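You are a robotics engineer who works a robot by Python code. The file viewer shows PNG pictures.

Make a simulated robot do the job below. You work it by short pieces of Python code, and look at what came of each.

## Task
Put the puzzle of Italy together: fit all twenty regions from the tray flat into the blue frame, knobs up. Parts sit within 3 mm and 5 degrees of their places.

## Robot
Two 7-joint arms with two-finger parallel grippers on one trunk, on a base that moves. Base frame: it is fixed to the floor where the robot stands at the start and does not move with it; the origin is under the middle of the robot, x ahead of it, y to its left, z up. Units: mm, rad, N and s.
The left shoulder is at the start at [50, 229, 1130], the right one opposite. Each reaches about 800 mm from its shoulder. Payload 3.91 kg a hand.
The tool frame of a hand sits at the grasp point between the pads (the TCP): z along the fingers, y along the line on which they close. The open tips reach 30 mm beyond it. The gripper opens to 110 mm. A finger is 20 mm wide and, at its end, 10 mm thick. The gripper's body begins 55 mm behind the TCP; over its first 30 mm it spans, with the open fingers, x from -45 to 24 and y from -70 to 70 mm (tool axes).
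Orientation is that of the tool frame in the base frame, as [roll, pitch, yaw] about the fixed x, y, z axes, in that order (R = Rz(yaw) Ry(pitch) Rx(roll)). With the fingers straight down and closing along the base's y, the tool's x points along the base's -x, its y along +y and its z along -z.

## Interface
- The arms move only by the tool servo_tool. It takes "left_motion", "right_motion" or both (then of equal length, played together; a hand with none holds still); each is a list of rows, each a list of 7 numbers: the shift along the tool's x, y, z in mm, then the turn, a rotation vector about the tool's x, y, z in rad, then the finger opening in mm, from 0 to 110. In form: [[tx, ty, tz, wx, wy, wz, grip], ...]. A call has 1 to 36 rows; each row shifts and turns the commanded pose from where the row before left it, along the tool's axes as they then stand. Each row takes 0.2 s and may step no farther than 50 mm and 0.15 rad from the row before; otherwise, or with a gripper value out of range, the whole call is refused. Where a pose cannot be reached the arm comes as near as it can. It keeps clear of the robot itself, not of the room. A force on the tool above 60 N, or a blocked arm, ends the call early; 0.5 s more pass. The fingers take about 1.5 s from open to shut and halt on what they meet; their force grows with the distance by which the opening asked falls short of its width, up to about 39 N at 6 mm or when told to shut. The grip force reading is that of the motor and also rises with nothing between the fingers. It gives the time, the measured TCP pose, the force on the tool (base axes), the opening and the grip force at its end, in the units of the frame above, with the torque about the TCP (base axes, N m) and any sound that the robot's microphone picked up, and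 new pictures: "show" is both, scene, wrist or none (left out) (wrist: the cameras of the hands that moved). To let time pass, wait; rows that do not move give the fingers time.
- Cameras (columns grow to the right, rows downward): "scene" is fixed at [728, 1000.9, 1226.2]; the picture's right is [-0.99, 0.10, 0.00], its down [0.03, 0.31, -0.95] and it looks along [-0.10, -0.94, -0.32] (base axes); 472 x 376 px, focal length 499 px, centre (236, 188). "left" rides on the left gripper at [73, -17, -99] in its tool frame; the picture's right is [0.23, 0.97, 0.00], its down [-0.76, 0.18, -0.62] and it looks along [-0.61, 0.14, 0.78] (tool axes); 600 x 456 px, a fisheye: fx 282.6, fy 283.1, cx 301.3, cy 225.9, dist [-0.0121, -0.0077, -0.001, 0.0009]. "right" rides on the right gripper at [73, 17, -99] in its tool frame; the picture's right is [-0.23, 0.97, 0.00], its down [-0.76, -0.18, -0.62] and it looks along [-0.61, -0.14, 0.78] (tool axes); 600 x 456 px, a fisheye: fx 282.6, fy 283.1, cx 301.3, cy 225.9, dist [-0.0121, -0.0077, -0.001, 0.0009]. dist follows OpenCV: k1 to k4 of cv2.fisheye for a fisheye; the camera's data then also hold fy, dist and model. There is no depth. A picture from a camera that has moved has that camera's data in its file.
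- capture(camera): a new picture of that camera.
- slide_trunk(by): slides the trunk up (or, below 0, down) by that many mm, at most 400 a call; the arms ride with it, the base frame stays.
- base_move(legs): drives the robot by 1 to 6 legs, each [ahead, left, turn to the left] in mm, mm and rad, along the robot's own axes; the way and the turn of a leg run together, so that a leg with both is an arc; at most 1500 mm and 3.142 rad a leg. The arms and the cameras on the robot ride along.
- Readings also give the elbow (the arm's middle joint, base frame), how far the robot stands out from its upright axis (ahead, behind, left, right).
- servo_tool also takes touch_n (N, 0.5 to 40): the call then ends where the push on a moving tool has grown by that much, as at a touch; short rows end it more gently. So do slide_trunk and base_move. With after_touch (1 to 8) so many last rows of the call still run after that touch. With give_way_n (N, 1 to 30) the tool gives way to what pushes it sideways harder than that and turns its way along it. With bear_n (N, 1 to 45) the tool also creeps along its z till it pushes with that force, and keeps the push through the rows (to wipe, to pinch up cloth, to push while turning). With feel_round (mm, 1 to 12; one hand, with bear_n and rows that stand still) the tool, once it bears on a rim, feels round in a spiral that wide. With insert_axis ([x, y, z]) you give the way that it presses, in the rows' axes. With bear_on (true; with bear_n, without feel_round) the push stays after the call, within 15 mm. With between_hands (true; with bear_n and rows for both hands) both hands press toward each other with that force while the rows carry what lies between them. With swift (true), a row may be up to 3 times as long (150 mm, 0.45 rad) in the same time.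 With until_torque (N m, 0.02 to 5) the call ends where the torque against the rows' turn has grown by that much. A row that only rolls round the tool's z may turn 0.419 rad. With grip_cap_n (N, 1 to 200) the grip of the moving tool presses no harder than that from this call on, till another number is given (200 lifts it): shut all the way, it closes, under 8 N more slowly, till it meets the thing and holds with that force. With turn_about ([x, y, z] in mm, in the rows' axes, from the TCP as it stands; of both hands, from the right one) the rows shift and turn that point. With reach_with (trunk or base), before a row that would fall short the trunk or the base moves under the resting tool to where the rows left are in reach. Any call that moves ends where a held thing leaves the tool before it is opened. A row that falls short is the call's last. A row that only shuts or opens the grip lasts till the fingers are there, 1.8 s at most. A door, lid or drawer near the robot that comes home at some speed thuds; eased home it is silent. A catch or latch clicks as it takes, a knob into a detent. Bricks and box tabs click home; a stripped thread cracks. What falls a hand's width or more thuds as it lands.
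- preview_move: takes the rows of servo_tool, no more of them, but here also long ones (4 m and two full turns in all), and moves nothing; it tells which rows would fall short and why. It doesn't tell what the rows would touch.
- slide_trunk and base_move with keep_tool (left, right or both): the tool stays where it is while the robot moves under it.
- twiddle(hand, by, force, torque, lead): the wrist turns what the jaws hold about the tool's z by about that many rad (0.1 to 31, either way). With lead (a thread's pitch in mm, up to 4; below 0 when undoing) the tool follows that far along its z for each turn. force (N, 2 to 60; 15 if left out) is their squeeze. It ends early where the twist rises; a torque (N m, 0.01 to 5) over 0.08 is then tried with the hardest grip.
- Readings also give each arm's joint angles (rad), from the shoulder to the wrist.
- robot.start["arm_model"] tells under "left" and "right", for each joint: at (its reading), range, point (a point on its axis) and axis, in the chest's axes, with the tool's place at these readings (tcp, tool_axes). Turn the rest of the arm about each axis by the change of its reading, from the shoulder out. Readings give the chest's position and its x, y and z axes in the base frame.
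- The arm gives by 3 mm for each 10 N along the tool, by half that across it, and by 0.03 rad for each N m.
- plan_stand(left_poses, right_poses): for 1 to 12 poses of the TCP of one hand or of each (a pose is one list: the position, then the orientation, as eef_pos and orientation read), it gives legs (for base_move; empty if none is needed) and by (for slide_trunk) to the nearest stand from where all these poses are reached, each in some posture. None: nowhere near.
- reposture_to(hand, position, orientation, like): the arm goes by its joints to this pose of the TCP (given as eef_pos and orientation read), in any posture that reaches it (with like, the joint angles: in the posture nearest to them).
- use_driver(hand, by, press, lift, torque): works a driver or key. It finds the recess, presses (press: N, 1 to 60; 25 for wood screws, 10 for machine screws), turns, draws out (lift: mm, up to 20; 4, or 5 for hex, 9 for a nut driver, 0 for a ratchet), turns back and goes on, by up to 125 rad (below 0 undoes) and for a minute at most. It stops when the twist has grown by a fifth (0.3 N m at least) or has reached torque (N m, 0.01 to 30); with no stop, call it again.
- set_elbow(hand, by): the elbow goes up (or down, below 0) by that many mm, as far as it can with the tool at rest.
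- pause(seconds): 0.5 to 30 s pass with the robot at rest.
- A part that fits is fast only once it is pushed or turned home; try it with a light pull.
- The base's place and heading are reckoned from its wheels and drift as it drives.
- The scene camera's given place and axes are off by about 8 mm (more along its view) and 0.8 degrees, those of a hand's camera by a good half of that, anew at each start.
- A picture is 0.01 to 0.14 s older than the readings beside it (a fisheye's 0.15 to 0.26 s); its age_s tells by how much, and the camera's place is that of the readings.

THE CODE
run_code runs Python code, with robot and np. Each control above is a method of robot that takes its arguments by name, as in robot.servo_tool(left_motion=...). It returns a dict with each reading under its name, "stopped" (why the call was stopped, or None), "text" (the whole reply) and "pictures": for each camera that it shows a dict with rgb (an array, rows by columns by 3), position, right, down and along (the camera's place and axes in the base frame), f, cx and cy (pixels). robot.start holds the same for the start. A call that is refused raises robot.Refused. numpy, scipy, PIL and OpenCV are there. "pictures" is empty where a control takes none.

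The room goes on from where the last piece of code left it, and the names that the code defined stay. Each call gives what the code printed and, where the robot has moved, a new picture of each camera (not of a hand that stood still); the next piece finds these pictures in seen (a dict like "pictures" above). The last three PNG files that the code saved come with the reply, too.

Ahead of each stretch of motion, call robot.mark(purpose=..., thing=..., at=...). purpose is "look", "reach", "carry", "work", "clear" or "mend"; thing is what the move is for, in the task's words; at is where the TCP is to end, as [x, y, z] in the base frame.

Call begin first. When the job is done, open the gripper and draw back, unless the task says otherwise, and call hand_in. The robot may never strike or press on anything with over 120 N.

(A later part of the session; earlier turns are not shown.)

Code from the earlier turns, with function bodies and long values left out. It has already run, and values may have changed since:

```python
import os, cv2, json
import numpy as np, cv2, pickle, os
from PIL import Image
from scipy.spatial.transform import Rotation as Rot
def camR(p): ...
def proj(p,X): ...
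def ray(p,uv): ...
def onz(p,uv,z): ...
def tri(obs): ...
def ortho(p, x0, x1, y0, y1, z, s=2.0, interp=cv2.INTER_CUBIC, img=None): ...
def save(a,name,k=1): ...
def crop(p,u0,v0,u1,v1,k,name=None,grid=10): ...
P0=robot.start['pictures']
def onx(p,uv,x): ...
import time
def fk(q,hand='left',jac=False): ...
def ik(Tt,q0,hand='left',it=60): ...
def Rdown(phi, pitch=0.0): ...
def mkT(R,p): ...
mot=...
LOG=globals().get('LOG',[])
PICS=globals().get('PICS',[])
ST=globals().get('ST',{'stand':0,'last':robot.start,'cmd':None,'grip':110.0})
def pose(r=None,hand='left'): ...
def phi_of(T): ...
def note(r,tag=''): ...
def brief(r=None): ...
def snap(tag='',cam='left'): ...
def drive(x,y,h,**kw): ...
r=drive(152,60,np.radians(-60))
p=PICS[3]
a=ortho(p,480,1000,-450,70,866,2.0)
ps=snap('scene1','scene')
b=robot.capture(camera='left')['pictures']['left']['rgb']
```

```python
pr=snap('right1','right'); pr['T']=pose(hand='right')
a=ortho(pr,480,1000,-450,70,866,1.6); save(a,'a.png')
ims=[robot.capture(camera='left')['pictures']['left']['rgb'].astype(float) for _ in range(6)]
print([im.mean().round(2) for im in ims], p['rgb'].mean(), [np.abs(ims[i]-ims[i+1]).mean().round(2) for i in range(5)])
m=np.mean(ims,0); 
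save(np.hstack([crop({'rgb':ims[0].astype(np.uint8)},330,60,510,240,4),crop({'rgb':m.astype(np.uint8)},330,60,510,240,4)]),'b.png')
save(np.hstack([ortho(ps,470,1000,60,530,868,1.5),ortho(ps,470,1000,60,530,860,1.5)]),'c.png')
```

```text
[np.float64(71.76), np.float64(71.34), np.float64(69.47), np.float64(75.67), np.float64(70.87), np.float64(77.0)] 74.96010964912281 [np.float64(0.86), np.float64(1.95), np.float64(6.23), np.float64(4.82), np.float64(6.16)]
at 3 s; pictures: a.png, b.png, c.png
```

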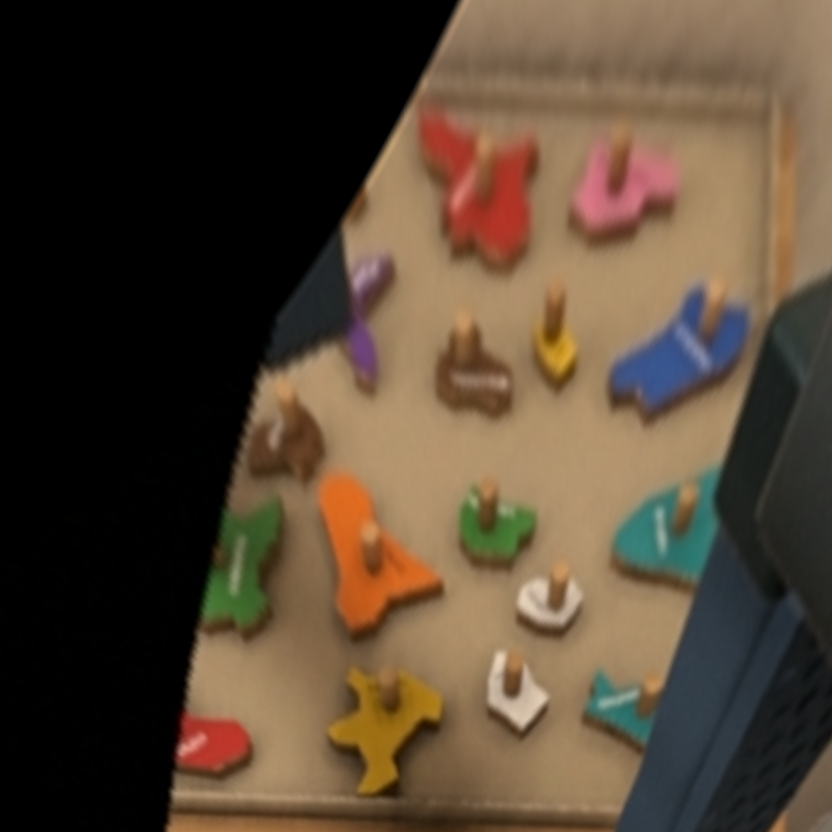

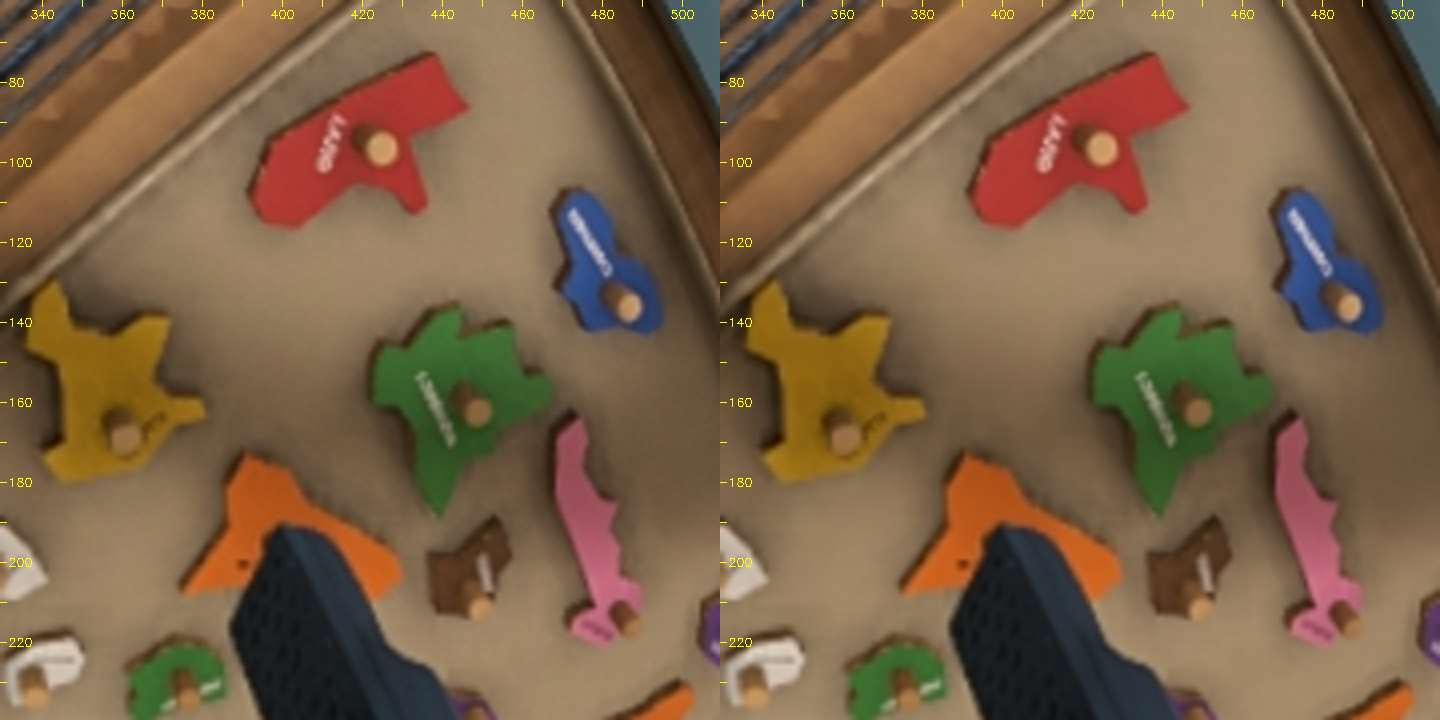

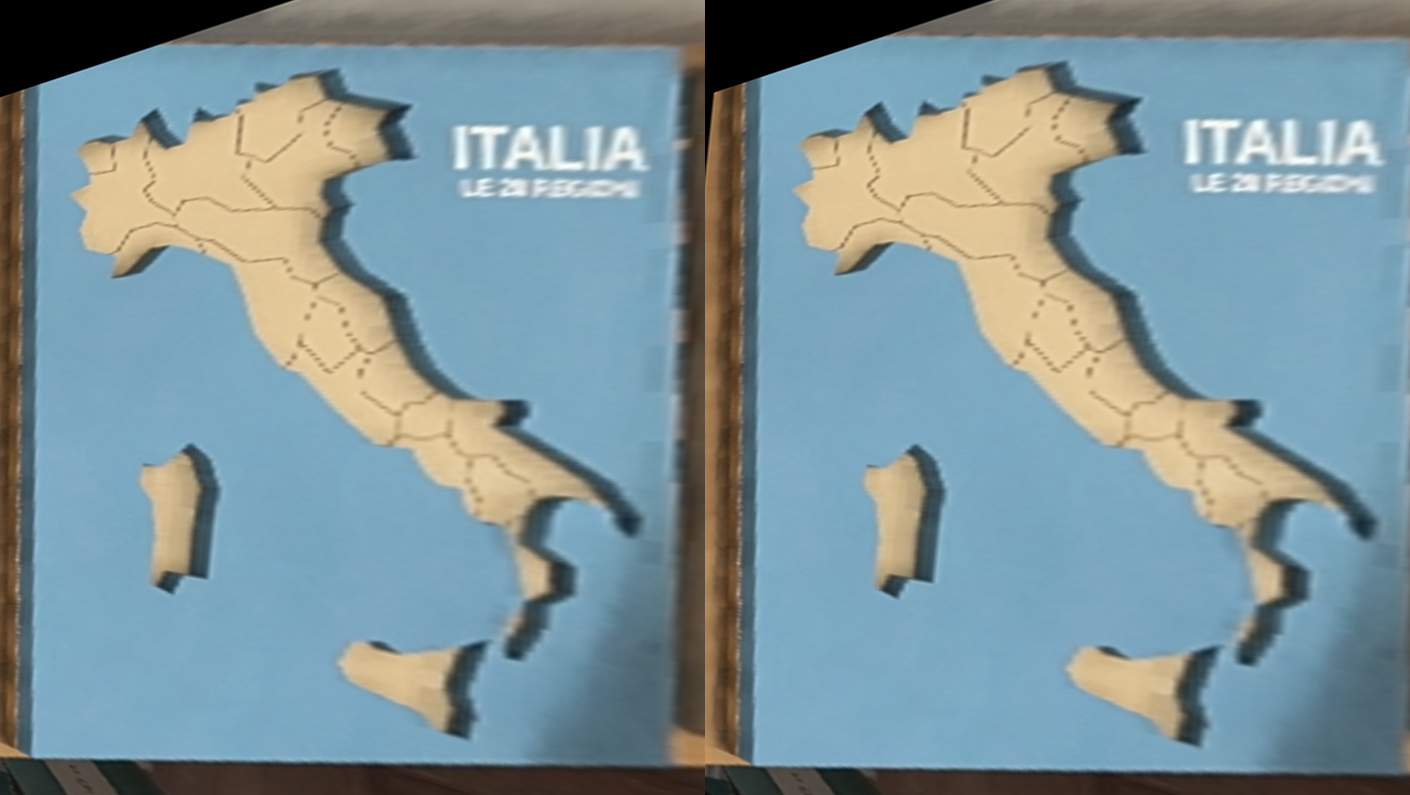

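```python
mot2=r'''
from scipy.spatial.transform import Slerp
def rows_from(T0,Ts,grips):
    rows=[]; T=T0
    for Tn,g in zip(Ts,grips):
        D=np.linalg.inv(T)@Tn; rows.append([float(v) for v in np.r_[D[:3,3],Rot.from_matrix(D[:3,:3]).as_rotvec(),g]]); T=Tn
    return rows
def tilt_of(T):
    ph=phi_of(T); return Rot.from_matrix(T[:3,:3]@Rdown(ph).T).as_rotvec()
def TP(p,phi,tilt=(0,0,0)): return mkT(Rot.from_rotvec(tilt).as_matrix()@Rdown(phi),np.asarray(p,float))
def cur(): return ST['cmd'] if ST['cmd'] is not None else pose()
def curphi():
    ph=phi_of(cur()); ref=ST.get('phi',ph); return ph+2*np.pi*np.round((ref-ph)/(2*np.pi))
def bez(P,s):
    P=[np.asarray(a,float)*np.ones((len(s),1)) for a in P]; s=s[:,None]
    while len(P)>1: P=[P[i]*(1-s)+P[i+1]*s for i in range(len(P)-1)]
    return P[0]
def plan(p,phi,grip=None,via=(),v=42.,w=0.135,tilt=(0,0,0),T0=None,phi0=None,g0=None,turn=(0,1),gspan=(0,0.8),nmin=2):
    T0=cur() if T0 is None else T0; phi0=curphi() if phi0 is None else phi0; g0=ST['grip'] if g0 is None else g0; grip=g0 if grip is None else grip
    s=np.linspace(0,1,400); P=bez([T0[:3,3]]+list(via)+[p],s)
    al=np.r_[0,np.cumsum(np.linalg.norm(np.diff(P,axis=0),axis=1))]; a=al/al[-1] if al[-1]>1e-6 else s
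    f=np.clip((a-turn[0])/(turn[1]-turn[0]),0,1); ph=phi0+(phi-phi0)*f; t0=tilt_of(T0); tl=t0+(np.array(tilt)-t0)*f[:,None]
    c=np.r_[0,np.cumsum(np.maximum(np.diff(al)/v,np.hypot(np.diff(ph),np.linalg.norm(np.diff(tl,axis=0),axis=1))/w)+1e-9)]
    n=max(nmin,int(np.ceil(c[-1]+(1.6 if c[-1]>2 else 0.6*c[-1]))))
    wts=np.minimum(1,np.minimum(np.arange(1,n+1),np.arange(n,0,-1))/2.5+0.02); cc=np.cumsum(wts)/wts.sum()*c[-1]
    Ts=[];G=[]
    for k,x in enumerate(cc):
        pp=[np.interp(x,c,P[:,i]) for i in range(3)]; tt=[np.interp(x,c,tl[:,i]) for i in range(3)]
        Ts.append(TP(pp,np.interp(x,c,ph),tt)); G.append(g0+(grip-g0)*np.clip(((k+1)/n-gspan[0])/(gspan[1]-gspan[0]),0,1))
    return Ts,G
def go(p,phi,grip=None,via=(),preview=False,kw={},**k):
    Ts,G=plan(p,phi,grip,via,**k); rows=rows_from(cur(),Ts,G)
    if preview: return robot.preview_move(left_motion=rows[:36])['text'],len(rows)
    for i in range(0,len(rows),36):
        r=note(robot.servo_tool(left_motion=rows[i:i+36],**kw),'go')
        if r['stopped']: break
    ST['grip']=G[-1]; ST['phi']=phi; ST['cmd']=None if r['stopped'] else Ts[-1]
    brief(r); T=pose(r); print('  err',(T[:3,3]-Ts[-1][:3,3]).round(2),np.degrees(Rot.from_matrix(T[:3,:3]@Ts[-1][:3,:3].T).as_rotvec()).round(2),'rows',len(rows))
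    return r
D=np.radians
'''
open('mot2.py','w').write(mot2); exec(mot2)
print(go([660,-200,1085],D(-30),110,preview=True))
# how would Sicilia's and other places be reached from this stand?
def prev_pts(pts,shift=(0,0,0)):
    Ts=[];T=cur();ph=curphi()
    for (x,y,z,f) in pts:
        n=max(1,int(abs(D(f)-ph)/1.0)+1); Tn=TP(np.array([x,y,z])-shift,D(f))
        for k in range(1,n+1): Ts.append(TP(T[:3,3]+(Tn[:3,3]-T[:3,3])*k/n,ph+(D(f)-ph)*k/n))
        T=Tn; ph=D(f)
    return robot.preview_move(left_motion=rows_from(cur(),Ts,[30]*len(Ts)))['text']
print(prev_pts([(655,-150,900,-15),(655,-150,960,-15),(640,150,980,20),(545,250,950,30),(545,250,900,30)]))
print(prev_pts([(655,-150,900,-15),(655,-150,960,-15),(650,405,950,60),(650,405,900,60)]))
print(prev_pts([(655,-150,900,-15),(655,-150,960,-15),(800,300,950,60),(880,470,900,60)]))
```

```text
('every row is in reach', 8)
left hand would fall short: row 4, 5 (row 4: joint 2, 4 at its end (1 is at the shoulder); short by 67.0 mm and 0.07 rad; the last pose is in reach with the trunk moved by 50.0 mm; with reach_with the robot looks for a place from which the rows are in reach)
left hand would fall short: row 4, 5 (row 4: joint 2 at its end (1 is at the shoulder); short by 146.0 mm and 0.349 rad; another posture of the arm reaches the last pose; with reach_with the robot looks for a place from which the rows are in reach)
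every row is in reach
at 3 s; pictures: scene
```

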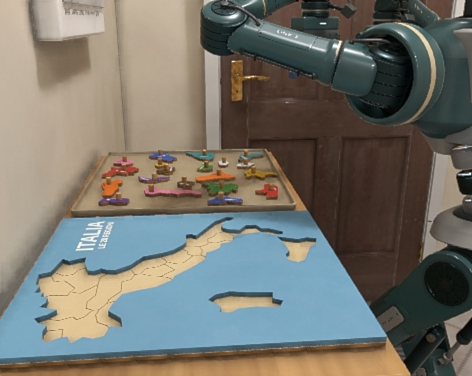

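```python
robot.mark(purpose='reach',thing='Sicilia',at=[655,-150,905])
r=go([660,-190,1085],D(-30),110)
p=snap('tray A')
save(ortho(p,480,1020,-450,70,866,2.0),'a.png')
```

```text
t 5.2 p [ 660.  -191.7 1086.9] phi -29.94 zax [-2.  0.] F [1.0, -0.6, -0.2] M [0.03, 0.01, 0.0] open 110.0 0.0 q [1.929, 0.988, -1.595, 1.6, -1.358, 1.84, -1.972] elb [676.4, 99.8, 1193.1] stop None
  err [ 0.  -1.7  1.9] [0.03 0.12 0.06] rows 8
at 5 s; pictures: scene, left, a.png
```

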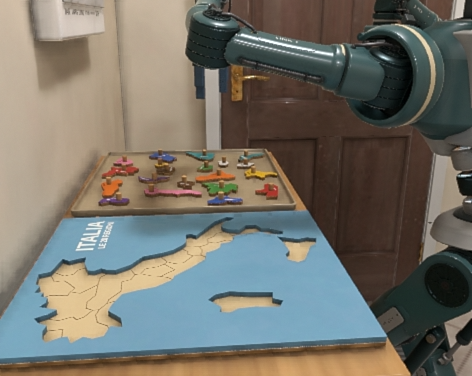

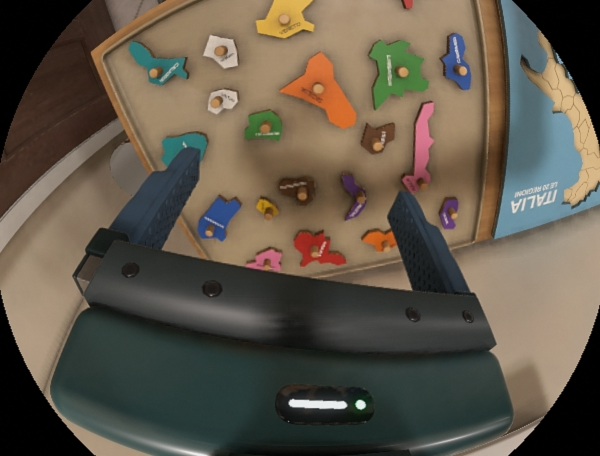

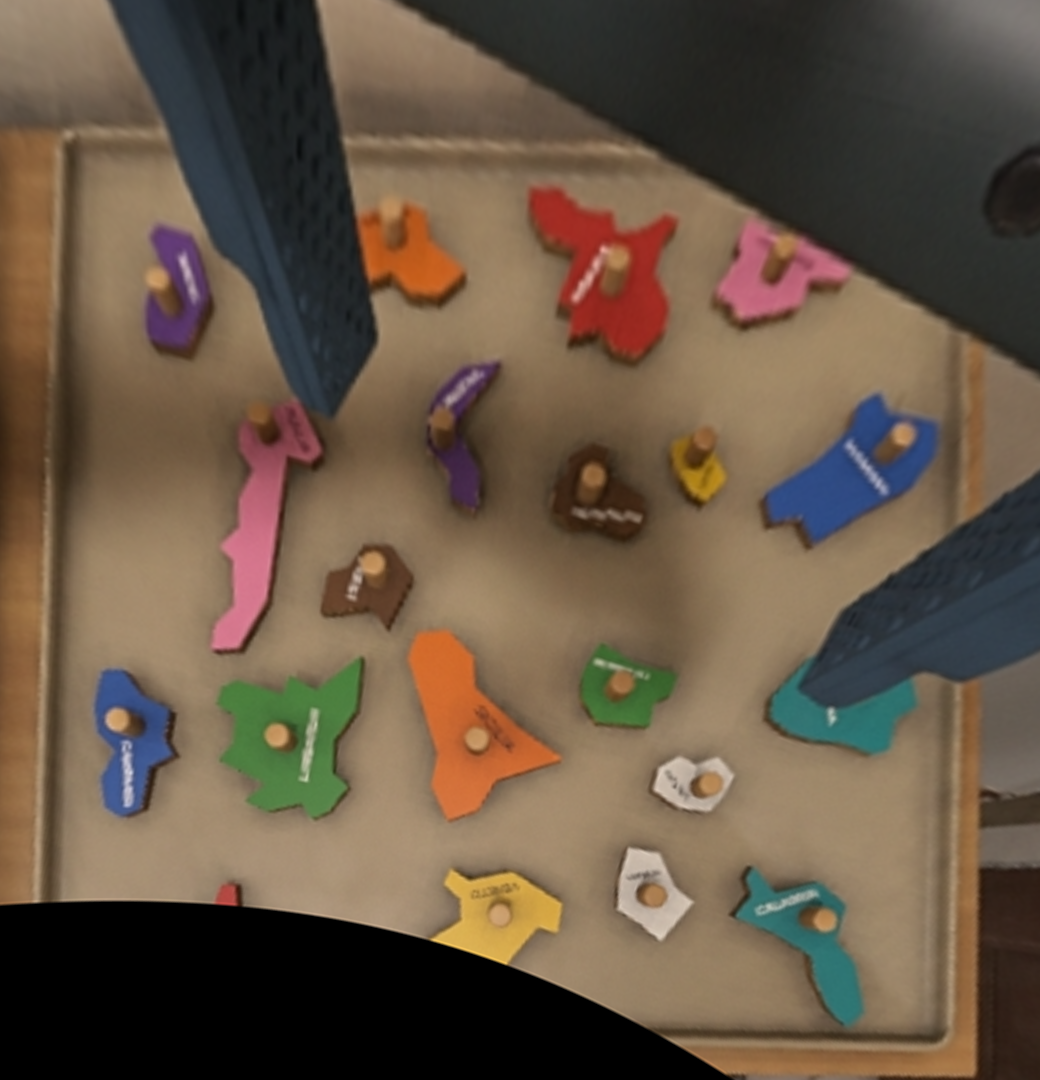

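```python
pa,pb=PICS[3],PICS[-1]
def o2w(c,r,x1,y1,s,z): return np.array([x1-r/s,y1-c/s,z])
def tri_o(a,b):
    ua=proj(pa,o2w(*a,1000,70,2,866))[0]; ub=proj(pb,o2w(*b,1020,70,2,866))[0]; return tri([(pa,ua),(pb,ub)])
for n,a,b in [('sic tip',(556,735),(560,759)),('lomb tip',(356,632),(362,657)),('knob lomb',(280,693),(277,735)),('knob ven',(497,873),(499,914)),('knob camp',(123,678),(118,719)),('knob cal',(824,879),(825,918)),('knob umb',(653,853),(652,895)),('knob mol',(711,742),(709,784)),('umb tip',(688,880),(693,902)),('cal tip',(728,894),(735,916)),('knob aosta',(704,400),(704,437)),('tray corner',(68,100),(66,133))]:
    print(n,*tri_o(a,b))
crop(pb,130,130,480,330,4,'a.png')
```

```text
sic tip [ 642.78 -212.    851.59] [array([ 0.1, -0. ]), array([-0.1, -0. ])]
lomb tip [ 696.13 -108.28  851.72] [array([-0.1,  0. ]), array([0.1, 0. ])]
knob lomb [651.75 -69.83 868.71] [array([ 0.3, -0. ]), array([-0.4, -0.1])]
knob ven [ 563.18 -178.95  866.39] [array([-0.3,  0.2]), array([ 0.5, -0. ])]
knob camp [659.42   8.42 868.89] [array([0.5, 0. ]), array([-0.7, -0.3])]
knob cal [ 560.96 -342.75  865.15] [array([-0.1,  0.1]), array([ 0.1, -0.1])]
knob umb [ 572.56 -255.61  867.79] [array([ 0.1, -0. ]), array([-0.1,  0. ])]
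knob mol [ 627.7  -284.16  867.9 ] [array([ 0.2, -0.1]), array([-0.3,  0.1])]
umb tip [ 568.05 -281.64  850.17] [array([-0.1,  0.1]), array([ 0.1, -0. ])]
cal tip [ 560.81 -303.18  850.03] [array([-0.3,  0.3]), array([ 0.6, -0.2])]
knob aosta [ 803.34 -283.18  863.19] [array([ 0.1, -0. ]), array([-0.1,  0. ])]
tray corner [955.25  37.67 863.54] [array([0.3, 0.1]), array([-0.4, -0.3])]
at 5 s; pictures: a.png
```

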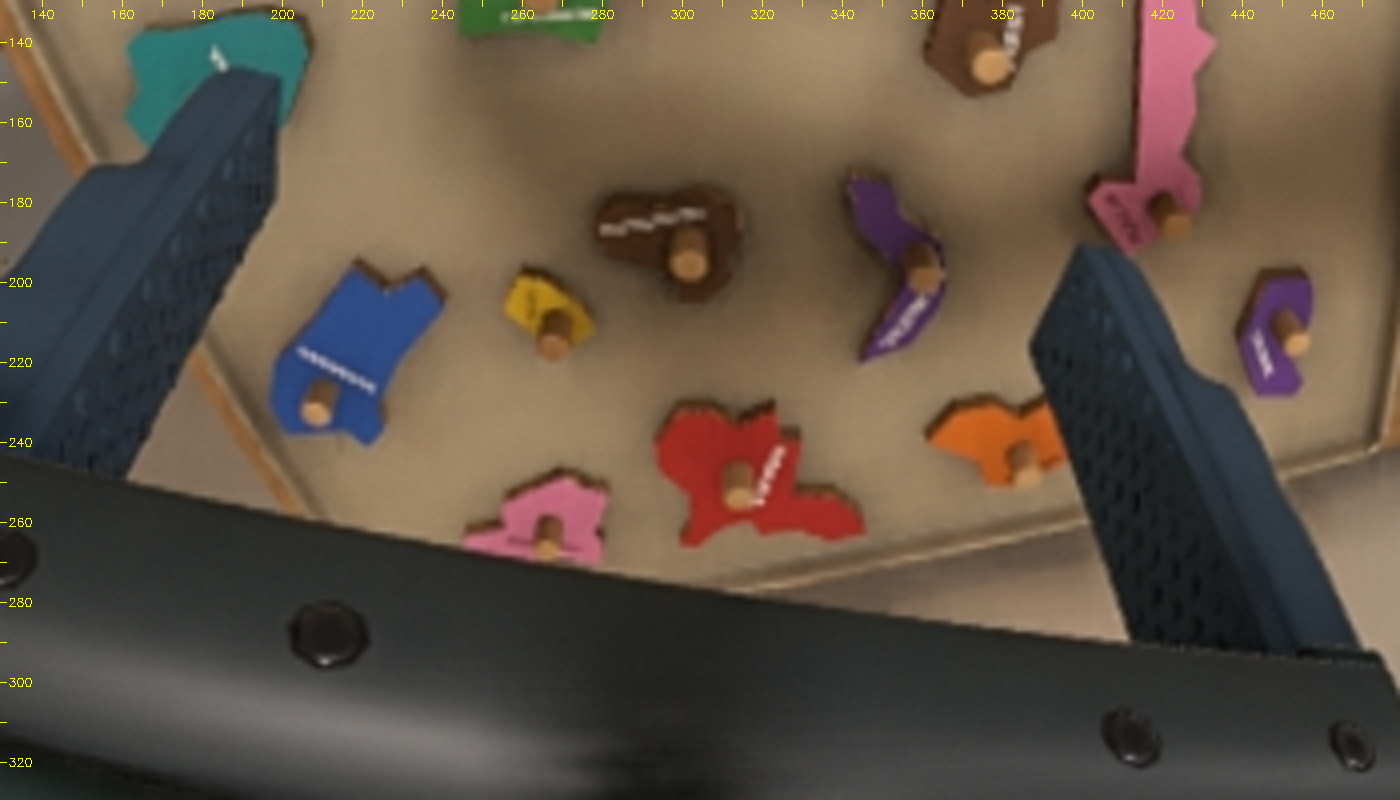

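```python
def nominalX(p):
    C=mkT(camR(p).T,p['position']); return np.linalg.inv(p['T'])@C
for i in (0,3,len(PICS)-1): print(nominalX(PICS[i]).round(4).tolist())
p=pb; T=p['T']
pts=np.array([[10,-55,30],[-10,-55,30],[10,55,30],[-10,55,30],[10,-65,30],[10,65,30],[10,-55,-30],[10,55,-30],[-10,-55,-30],[-10,55,-30]],float)
uv=proj(p,pts@T[:3,:3].T+T[:3,3]); print(uv)
q=dict(p); q['rgb']=np.clip(255*(PICS[0]['rgb']/255.)**0.6,0,255).astype(np.uint8)
a=crop(q,110,135,230,255,7); b=crop(q,370,180,490,300,7)
for u,v in uv:
    cv2.circle(a,(int((u-110+.5)*7),int((v-135+.5)*7)),3,(255,0,0),-1); cv2.circle(b,(int((u-370+.5)*7),int((v-180+.5)*7)),3,(255,0,0),-1)
save(np.hstack([a,b]),'a.png')
```

```text
[[0.2244, -0.763, -0.6061, 73.825], [0.9746, 0.1772, 0.1378, -15.3234], [0.0024, -0.6216, 0.7832, -99.7984], [0.0, 0.0, 0.0, 1.0]]
[[0.2289, -0.7611, -0.6069, 73.1284], [0.9734, 0.1792, 0.1424, -16.571], [0.0004, -0.6233, 0.7819, -99.1902], [0.0, 0.0, 0.0, 1.0]]
[[0.2262, -0.762, -0.6068, 73.0725], [0.974, 0.1754, 0.1428, -16.1855], [-0.0022, -0.6234, 0.7819, -97.5445], [0.0, 0.0, 0.0, 1.0]]
[[197.73 150.06]
 [196.4  183.36]
 [400.73 191.42]
 [387.05 219.53]
 [179.81 147.46]
 [415.68 195.34]
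 [147.1  223.36]
 [440.   272.55]
 [154.03 263.29]
 [416.27 302.86]]
at 5 s; pictures: a.png
```

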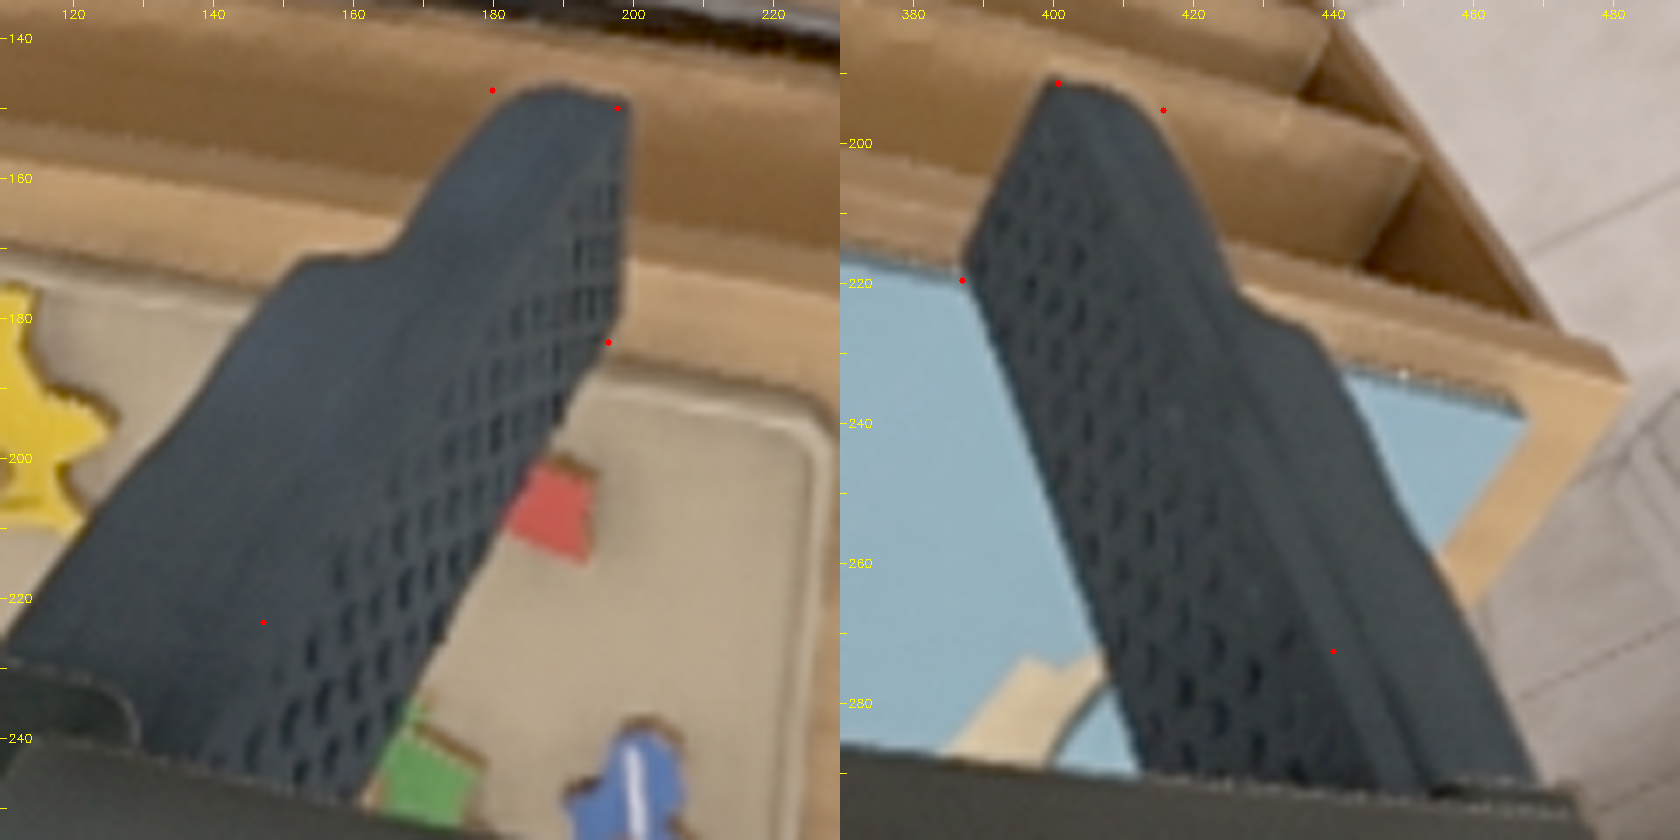

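```python
r=go([650.5,-168.5,950],D(-10),44)
p=snap('sic hover'); print(nominalX(p).round(4).tolist())
save(ortho(p,560,800,-320,-30,851,4.0),'a.png'); crop(p,180,40,420,260,5,'b.png')
```

```text
t 6.5 p [ 651.1 -169.9  949.2] phi -10.00 zax [-1. -5.] F [0.4, 0.4, -0.2] M [0.04, 0.0, -0.01] open 44.4 0.1 q [1.703, 1.122, -1.703, 1.819, -1.518, 1.539, -1.569] elb [684.1, 130.3, 1149.0] stop None
  err [ 0.6 -1.4 -0.8] [-0.26  0.05 -0.  ] rows 5
[[0.2283, -0.7625, -0.6053, 73.0664], [0.9737, 0.1783, 0.1427, -15.6785], [-0.0009, -0.6219, 0.7831, -99.029], [0.0, 0.0, 0.0, 1.0]]
at 7 s; pictures: scene, left, a.png, b.png
```

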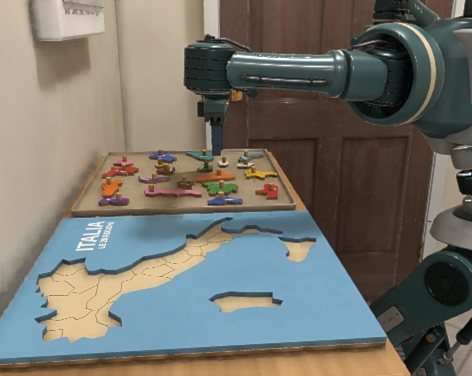

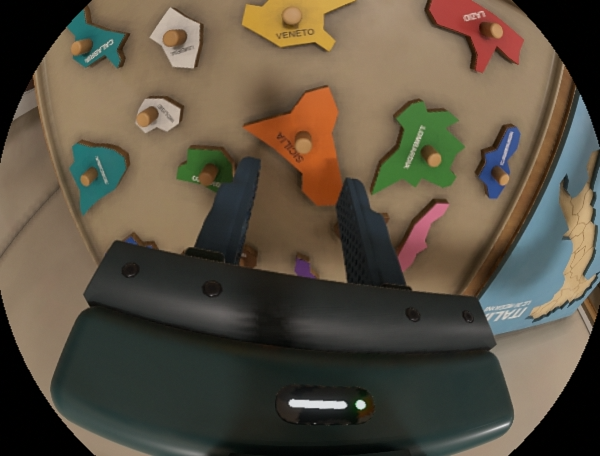

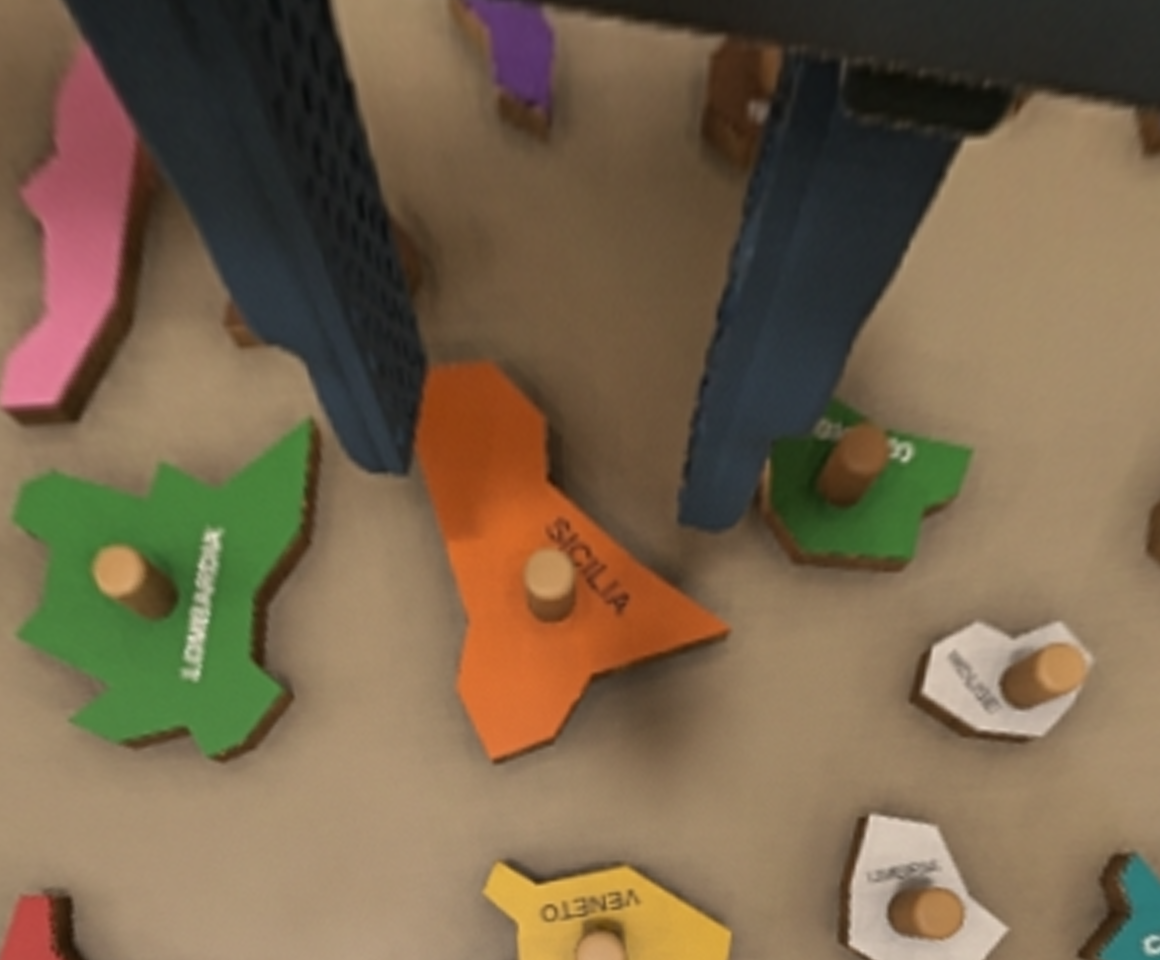

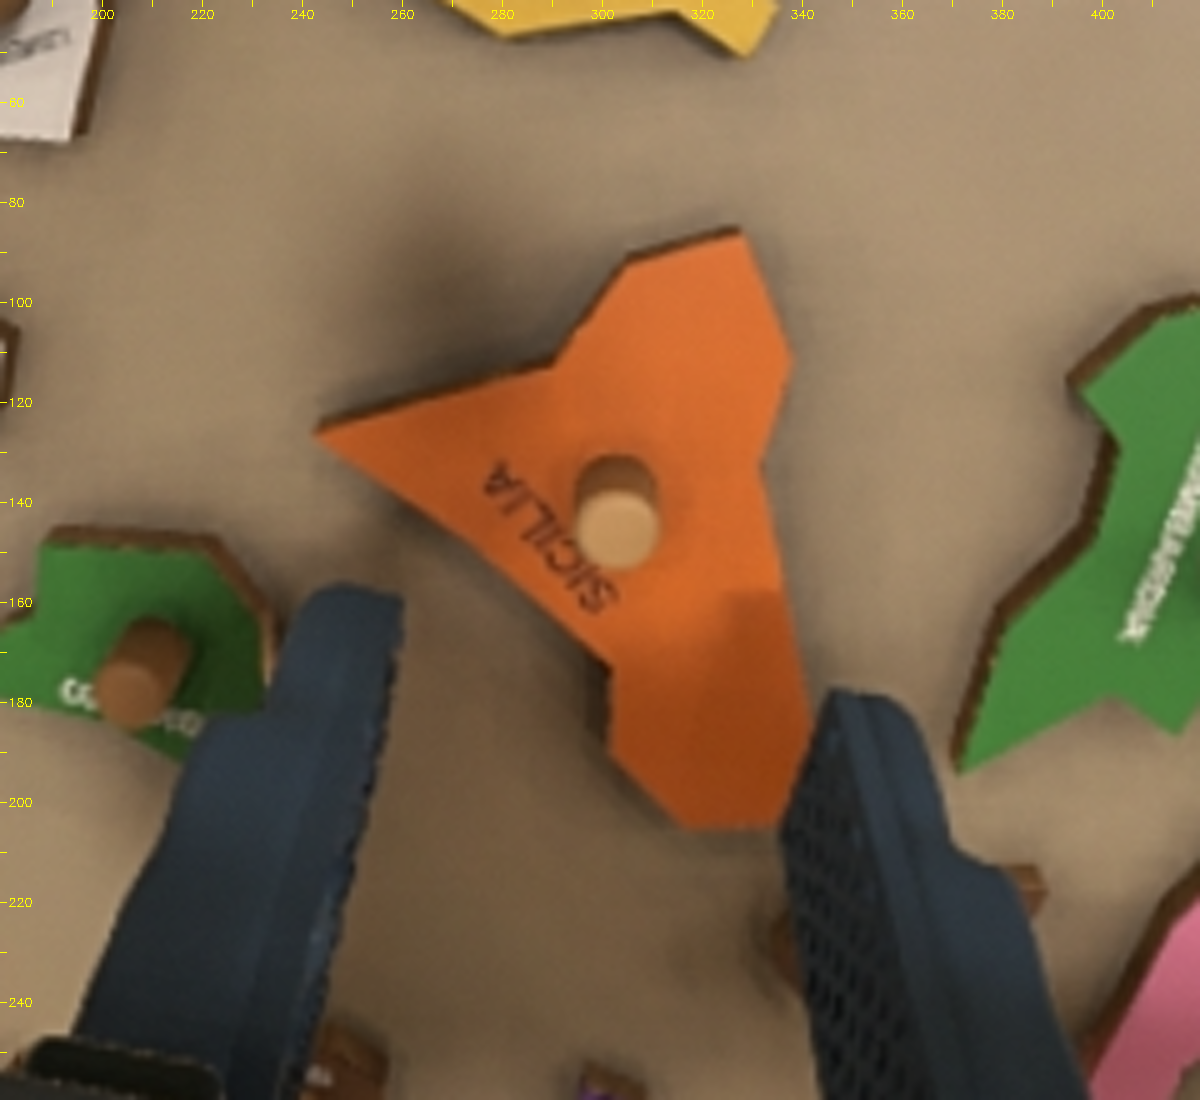

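```python
kn=onz(p,[(303.2,145.4)],868)[0]; kb=onz(p,[(302.6,138.3)],851)[0]; print(kn,kb)
pb=PICS[-2]; print(tri([(p,(303.2,145.4)),(pb,proj(pb,o2w(477,739,1020,70,2,866))[0])]))
Xn=mkT(Rot.from_matrix(np.array([[0.227,-0.762,-0.6065],[0.974,0.1775,0.141],[0,-0.6228,0.7824]])).as_matrix(),np.array([73.1,-16.6,-99.1]))
def toolT(p): return mkT(camR(p).T,p['position'])@np.linalg.inv(Xn)
for q in (PICS[0],PICS[3],PICS[-2],PICS[-1]): print(toolT(q)[:3,3], q['T'][:3,3], np.degrees(phi_of(toolT(q))), np.degrees(tilt_of(toolT(q))))
```

```text
[ 649.52 -167.48  868.  ] [ 650.71 -167.81  851.  ]
(array([ 650.48, -167.95,  865.79]), [array([-0.8,  0. ]), array([ 0.5, -0.2])])
[ 325.52  134.25 1129.5 ] [ 326.3  133.4 1128.9] -0.051071921810113274 [-0.05 -0.01  0.  ]
[ 427.26 -159.03 1127.85] [ 427.1 -159.1 1127.7] -60.359550179433256 [-0.06  0.01 -0.  ]
[ 660.36 -191.2  1085.41] [ 660.  -191.7 1086.9] -29.9808752084945 [ 0.14  0.03 -0.  ]
[ 651.18 -168.79  949.05] [ 651.1 -169.9  949.2] -9.917697679598648 [-0.21  0.11  0.  ]
at 7 s; pictures: none, as the robot has not moved
```

```python
r=go([650.5,-167.9,892],D(-10),28,v=25)
p=snap('sic low')
r=go([650.5,-167.9,872],D(-10),28,v=2.0,kw=dict(touch_n=2.0))
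print(r['text'])
p=snap('sic touch'); print(toolT(p)[:3,3])
save(np.hstack([crop(PICS[-2],220,100,400,280,4),crop(p,220,100,400,280,4)]),'a.png')
```

```text
t 8.0 p [ 651.5 -168.9  893.6] phi -10.00 zax [ 1. -2.] F [-0.9, 0.3, 3.4] M [0.07, 0.0, -0.01] open 27.7 0.8 q [1.59, 1.115, -1.742, 1.813, -1.6, 1.419, -1.564] elb [685.7, 127.6, 1128.5] stop None
  err [ 1.  -1.   1.6] [-0.1  -0.04 -0.  ] rows 4
t 9.0 p [ 651.5 -168.9  893.6] phi -10.00 zax [-1. -1.] F [0.2, 0.7, 0.9] M [0.01, -0.01, -0.03] open 27.7 0.1 q [1.59, 1.117, -1.74, 1.813, -1.6, 1.419, -1.564] elb [685.7, 127.6, 1128.5] stop stopped in row 2 (left hand): the force on the tool changed by as much as was asked; the commanded pose now lies on the row's line, as far along as the tool got
  err [ 1.  -1.  21.6] [-0.08  0.07 -0.  ] rows 12
time_s: 9.0
left_eef_pos: [651.5, -168.9, 893.6]
left_orientation: [-3.14, -0.001, 2.967]
left_ft_force: [0.2, 0.7, 0.9]
left_moment: [0.01, -0.01, -0.03]
left_opening: 27.7
left_grip_force: 0.1
left_joint angles: [1.59, 1.117, -1.74, 1.813, -1.6, 1.419, -1.564]
left_elbow: [685.7, 127.6, 1128.5]
right_eef_pos: [209.4, -289.9, 1110.2]
right_orientation: [3.141, 0.0, 2.088]
right_ft_force: [-0.4, -0.2, 0.4]
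right_moment: [0.0, 0.02, -0.01]
right_opening: 110.0
right_grip_force: 0.1
right_joint angles: [1.667, 0.597, -1.066, 2.07, -1.208, 2.011, -1.566]
right_elbow: [-30.9, -409.0, 1165.0]
left joints allow a turn about the tool's z of: [1.396, -4.538]
trunk travel left (down, up): [-350.0, 153.0]
robot x, y, heading: [151.0, 55.4, -1.054]
stands out: [502.0, 295.0, 564.0, 458.0]
chest position: [151.3, 58.4, 1130.1]
chest axes: [[0.4947, -0.869, 0.0], [0.869, 0.4947, 0.0], [0.0, 0.0, 1.0]]
stopped in row 2 (left hand): the force on the tool changed by as much as was asked; the commanded pose now lies on the row's line, as far along as the tool got
[ 650.07 -167.88  894.85]
at 9 s; pictures: scene, left, a.png
```

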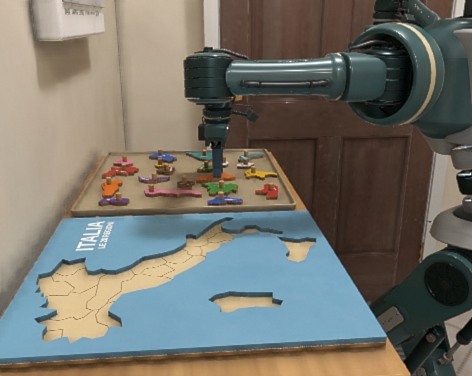

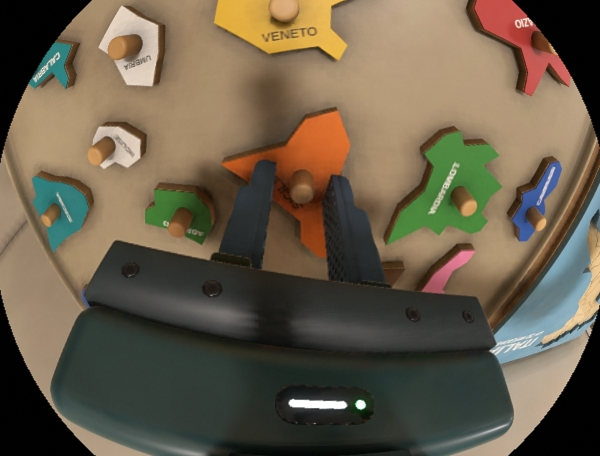

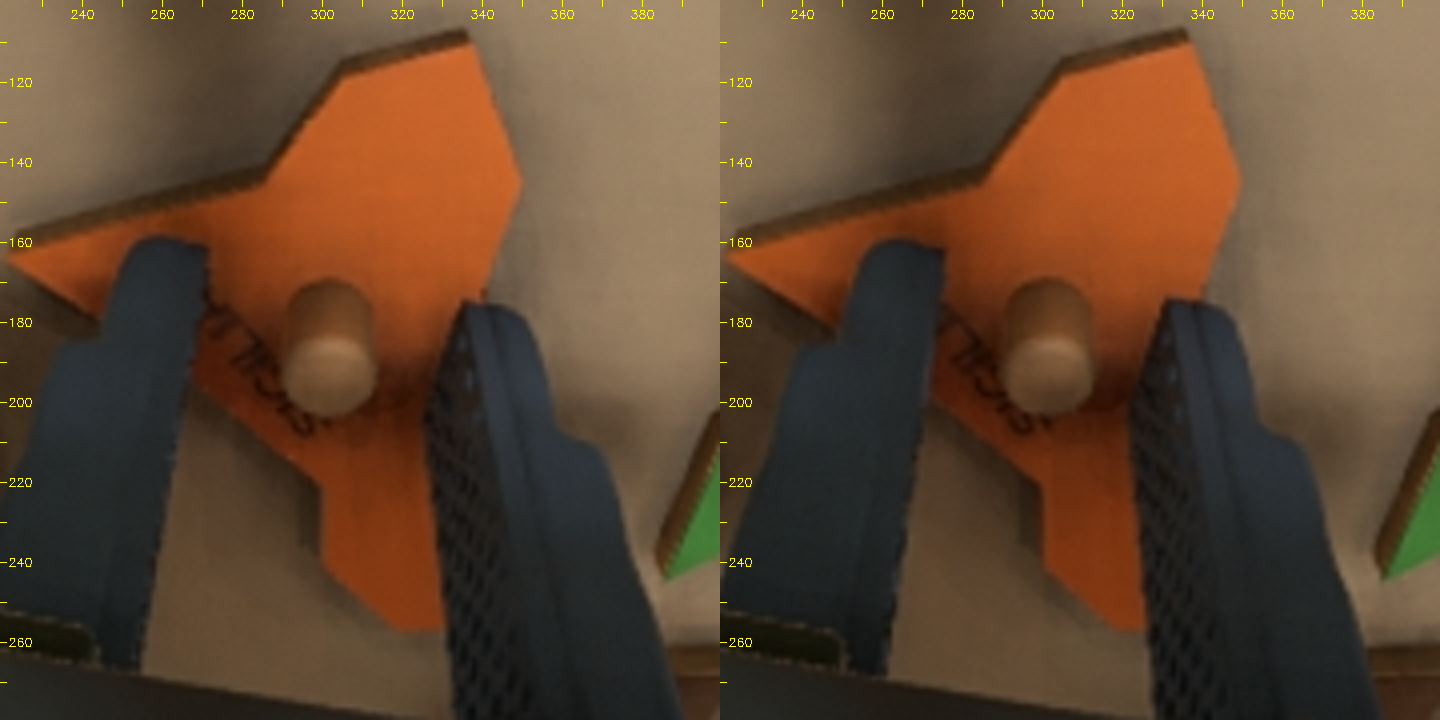

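```python
print(sorted(os.listdir('pics'))[:60]); print([(q['id'],q['tag'],q['cam'],round(q['age_s'],2)) for q in PICS])
time.sleep(0.4); p=snap('sic touch2'); print(toolT(p)[:3,3], np.abs(p['rgb'].astype(float)/p['rgb'].mean()-PICS[-2]['rgb']/PICS[-2]['rgb'].mean()).mean())
print(seen['left'].keys(), seen['left']['position'], p['position'])
```

```text
['000_left.json', '000_left.png', '000_right.json', '000_right.png', '000_scene.json', '000_scene.png', '001_left.json', '001_left.png', '001_right.json', '001_right.png', '001_scene.json', '001_scene.png', '005_left.json', '005_left.png', '005_right.json', '005_right.png', '005_scene.json', '005_scene.png', '008_left.json', '008_left.png', '008_right.json', '008_right.png', '008_scene.json', '008_scene.png', '029_left.json', '029_left.png', '029_right.json', '029_right.png', '029_scene.json', '029_scene.png', '030_scene.json', '030_scene.png', '031_left.json', '031_left.png', '032_left.json', '032_left.png', '032_right.json', '032_right.png', '032_scene.json', '032_scene.png', '033_left.json', '033_left.png', '034_scene.json', '034_scene.png', '035_left.json', '035_left.png', '036_right.json', '036_right.png', '037_left.json', '037_left.png', '038_left.json', '038_left.png', '039_left.json', '039_left.png', '040_left.json', '040_left.png', '041_left.json', '041_left.png', '042_left.json', '042_left.png']
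[(0, 'start', 'left', 0.21), (1, 'start', 'right', 0.18), (2, 'start', 'scene', 0.07), (3, 'after drive', 'left', 0.19), (4, 'scene1', 'scene', 0.08), (5, 'right1', 'right', 0.17), (6, 'tray A', 'left', 0.2), (7, 'sic hover', 'left', 0.18), (8, 'sic low', 'left', 0.22), (9, 'sic touch', 'left', 0.2)]
[ 650.07 -167.88  894.85] 0.011320177916213266
dict_keys(['position', 'right', 'down', 'along', 'f', 'cx', 'cy', 'fy', 'dist', 'model', 'age_s', 'rgb']) [ 575.  -171.3  993.8] [ 575.  -171.3  993.8]
at 9 s; pictures: none, as the robot has not moved
```

```python
fs=sorted(f for f in os.listdir('pics') if f.endswith('left.json'))
def ld(f):
    j=json.load(open('pics/'+f)); j['rgb']=np.array(Image.open('pics/'+f.replace('.json','.png')).convert('RGB')); return j
print(ld(fs[-1]).keys())
prev=None
for f in fs:
    j=ld(f); g=cv2.cvtColor(j['rgb'],cv2.COLOR_RGB2GRAY).astype(np.float32)[20:140,150:450]; g/=g.mean()
    sh=cv2.phaseCorrelate(prev,g,cv2.createHanningWindow(g.shape[::-1],cv2.CV_32F)) if prev is not None else None
    print(f,j.get('position'),j.get('age_s'),None if sh is None else np.round(sh[0],2)); prev=g.copy()
```

```text
dict_keys(['position', 'right', 'down', 'along', 'f', 'cx', 'cy', 'fy', 'dist', 'model', 'age_s', 'rgb'])
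000_left.json [252.4, 117.8, 1228.6] 0.213 None
001_left.json [252.4, 117.8, 1228.6] 0.213 [-0.    0.03]
005_left.json [252.4, 117.8, 1228.6] 0.213 [ 0.02 -0.02]
008_left.json [252.4, 117.8, 1228.6] 0.213 [0.05 0.02]
029_left.json [252.4, 117.8, 1228.6] 0.213 [0.02 0.01]
031_left.json [376.7, -103.6, 1226.9] 0.193 [  5.13 -21.52]
032_left.json [376.7, -103.6, 1226.9] 0.193 [-0.01 -0.01]
033_left.json [376.7, -103.6, 1226.9] 0.193 [-0.03  0.07]
035_left.json [376.7, -103.6, 1226.9] 0.193 [-0.04 -0.04]
037_left.json [376.7, -103.6, 1226.9] 0.193 [-0.05  0.01]
038_left.json [376.7, -103.6, 1226.9] 0.193 [-0.03  0.04]
039_left.json [376.7, -103.6, 1226.9] 0.193 [-0.05 -0.01]
040_left.json [376.7, -103.6, 1226.9] 0.193 [-0.04 -0.02]
041_left.json [376.7, -103.6, 1226.9] 0.193 [-0.03  0.01]
042_left.json [376.7, -103.6, 1226.9] 0.193 [-0.06  0.01]
047_left.json [376.7, -103.6, 1226.9] 0.193 [-0.08  0.02]
049_left.json [588.8, -169.3, 1184.6] 0.202 [-49.86   2.15]
050_left.json [588.8, -169.3, 1184.6] 0.202 [-0.03  0.  ]
052_left.json [576.5, -172.2, 1048.3] 0.184 [51.82 42.91]
053_left.json [576.5, -172.2, 1048.3] 0.184 [-0.04 -0.06]
055_left.json [574.9, -171.3, 993.7] 0.216 [8.92 8.68]
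057_left.json [575.0, -171.3, 993.8] 0.195 [-0.32 -0.37]
058_left.json [575.0, -171.3, 993.8] 0.195 [0.02 0.01]
059_left.json [575.0, -171.3, 993.8] 0.195 [ 0.02 -0.03]
at 9 s; pictures: none, as the robot has not moved
```

```python
# first outlines by colour, in the nominal camera's top view (z=851)
SE={ # name: (picture, knob base x,y, a seed point x,y)
}
pA=PICS[6]; pD=PICS[3]; pH=PICS[7]
def seg(p,c,seed,z=851,h=85,s=4.0,th=0.055,eps=1.1):
    o=ortho(p,c[0]-h,c[0]+h,c[1]-h,c[1]+h,z,s).astype(float)+1
    ch=o/o.sum(2,keepdims=True); r0=int((c[0]+h-seed[0])*s); c0=int((c[1]+h-seed[1])*s)
    ref=np.median(ch[r0-4:r0+5,c0-4:c0+5].reshape(-1,3),0); return o,ch,ref
views=[(pH,'h'),(pA,'a'),(pD,'d')]
def gridimg(p,x0,x1,y0,y1,z,s,step=10,gam=0.8):
    a=ortho(p,x0,x1,y0,y1,z,s); a=np.clip(255*(a/255.)**gam,0,255).astype(np.uint8).copy()
    for x in range(int(np.ceil(x0/step))*step,int(x1),step):
        for y in range(int(np.ceil(y0/step))*step,int(y1),step):
            cv2.circle(a,(int(round((y1-y)*s)),int(round((x1-x)*s))),1,(0,255,255),-1)
        if x%(2*step)==0: cv2.putText(a,str(x),(2,int((x1-x)*s)+4),0,0.42,(255,255,255),1)
    for y in range(int(np.ceil(y0/step))*step,int(y1),step):
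        if y%(2*step)==0: cv2.putText(a,str(y),(int((y1-y)*s)-14,12),0,0.42,(255,255,255),1)
    return a
save(ortho(pH,480,760,-420,40,851,3.0),'a.png')
save(ortho(PICS[9],480,760,-420,40,851,3.0),'b.png')
save(ortho(pD,480,760,-420,40,851,3.0),'c.png')
```

```text
at 9 s; pictures: a.png, b.png, c.png
```

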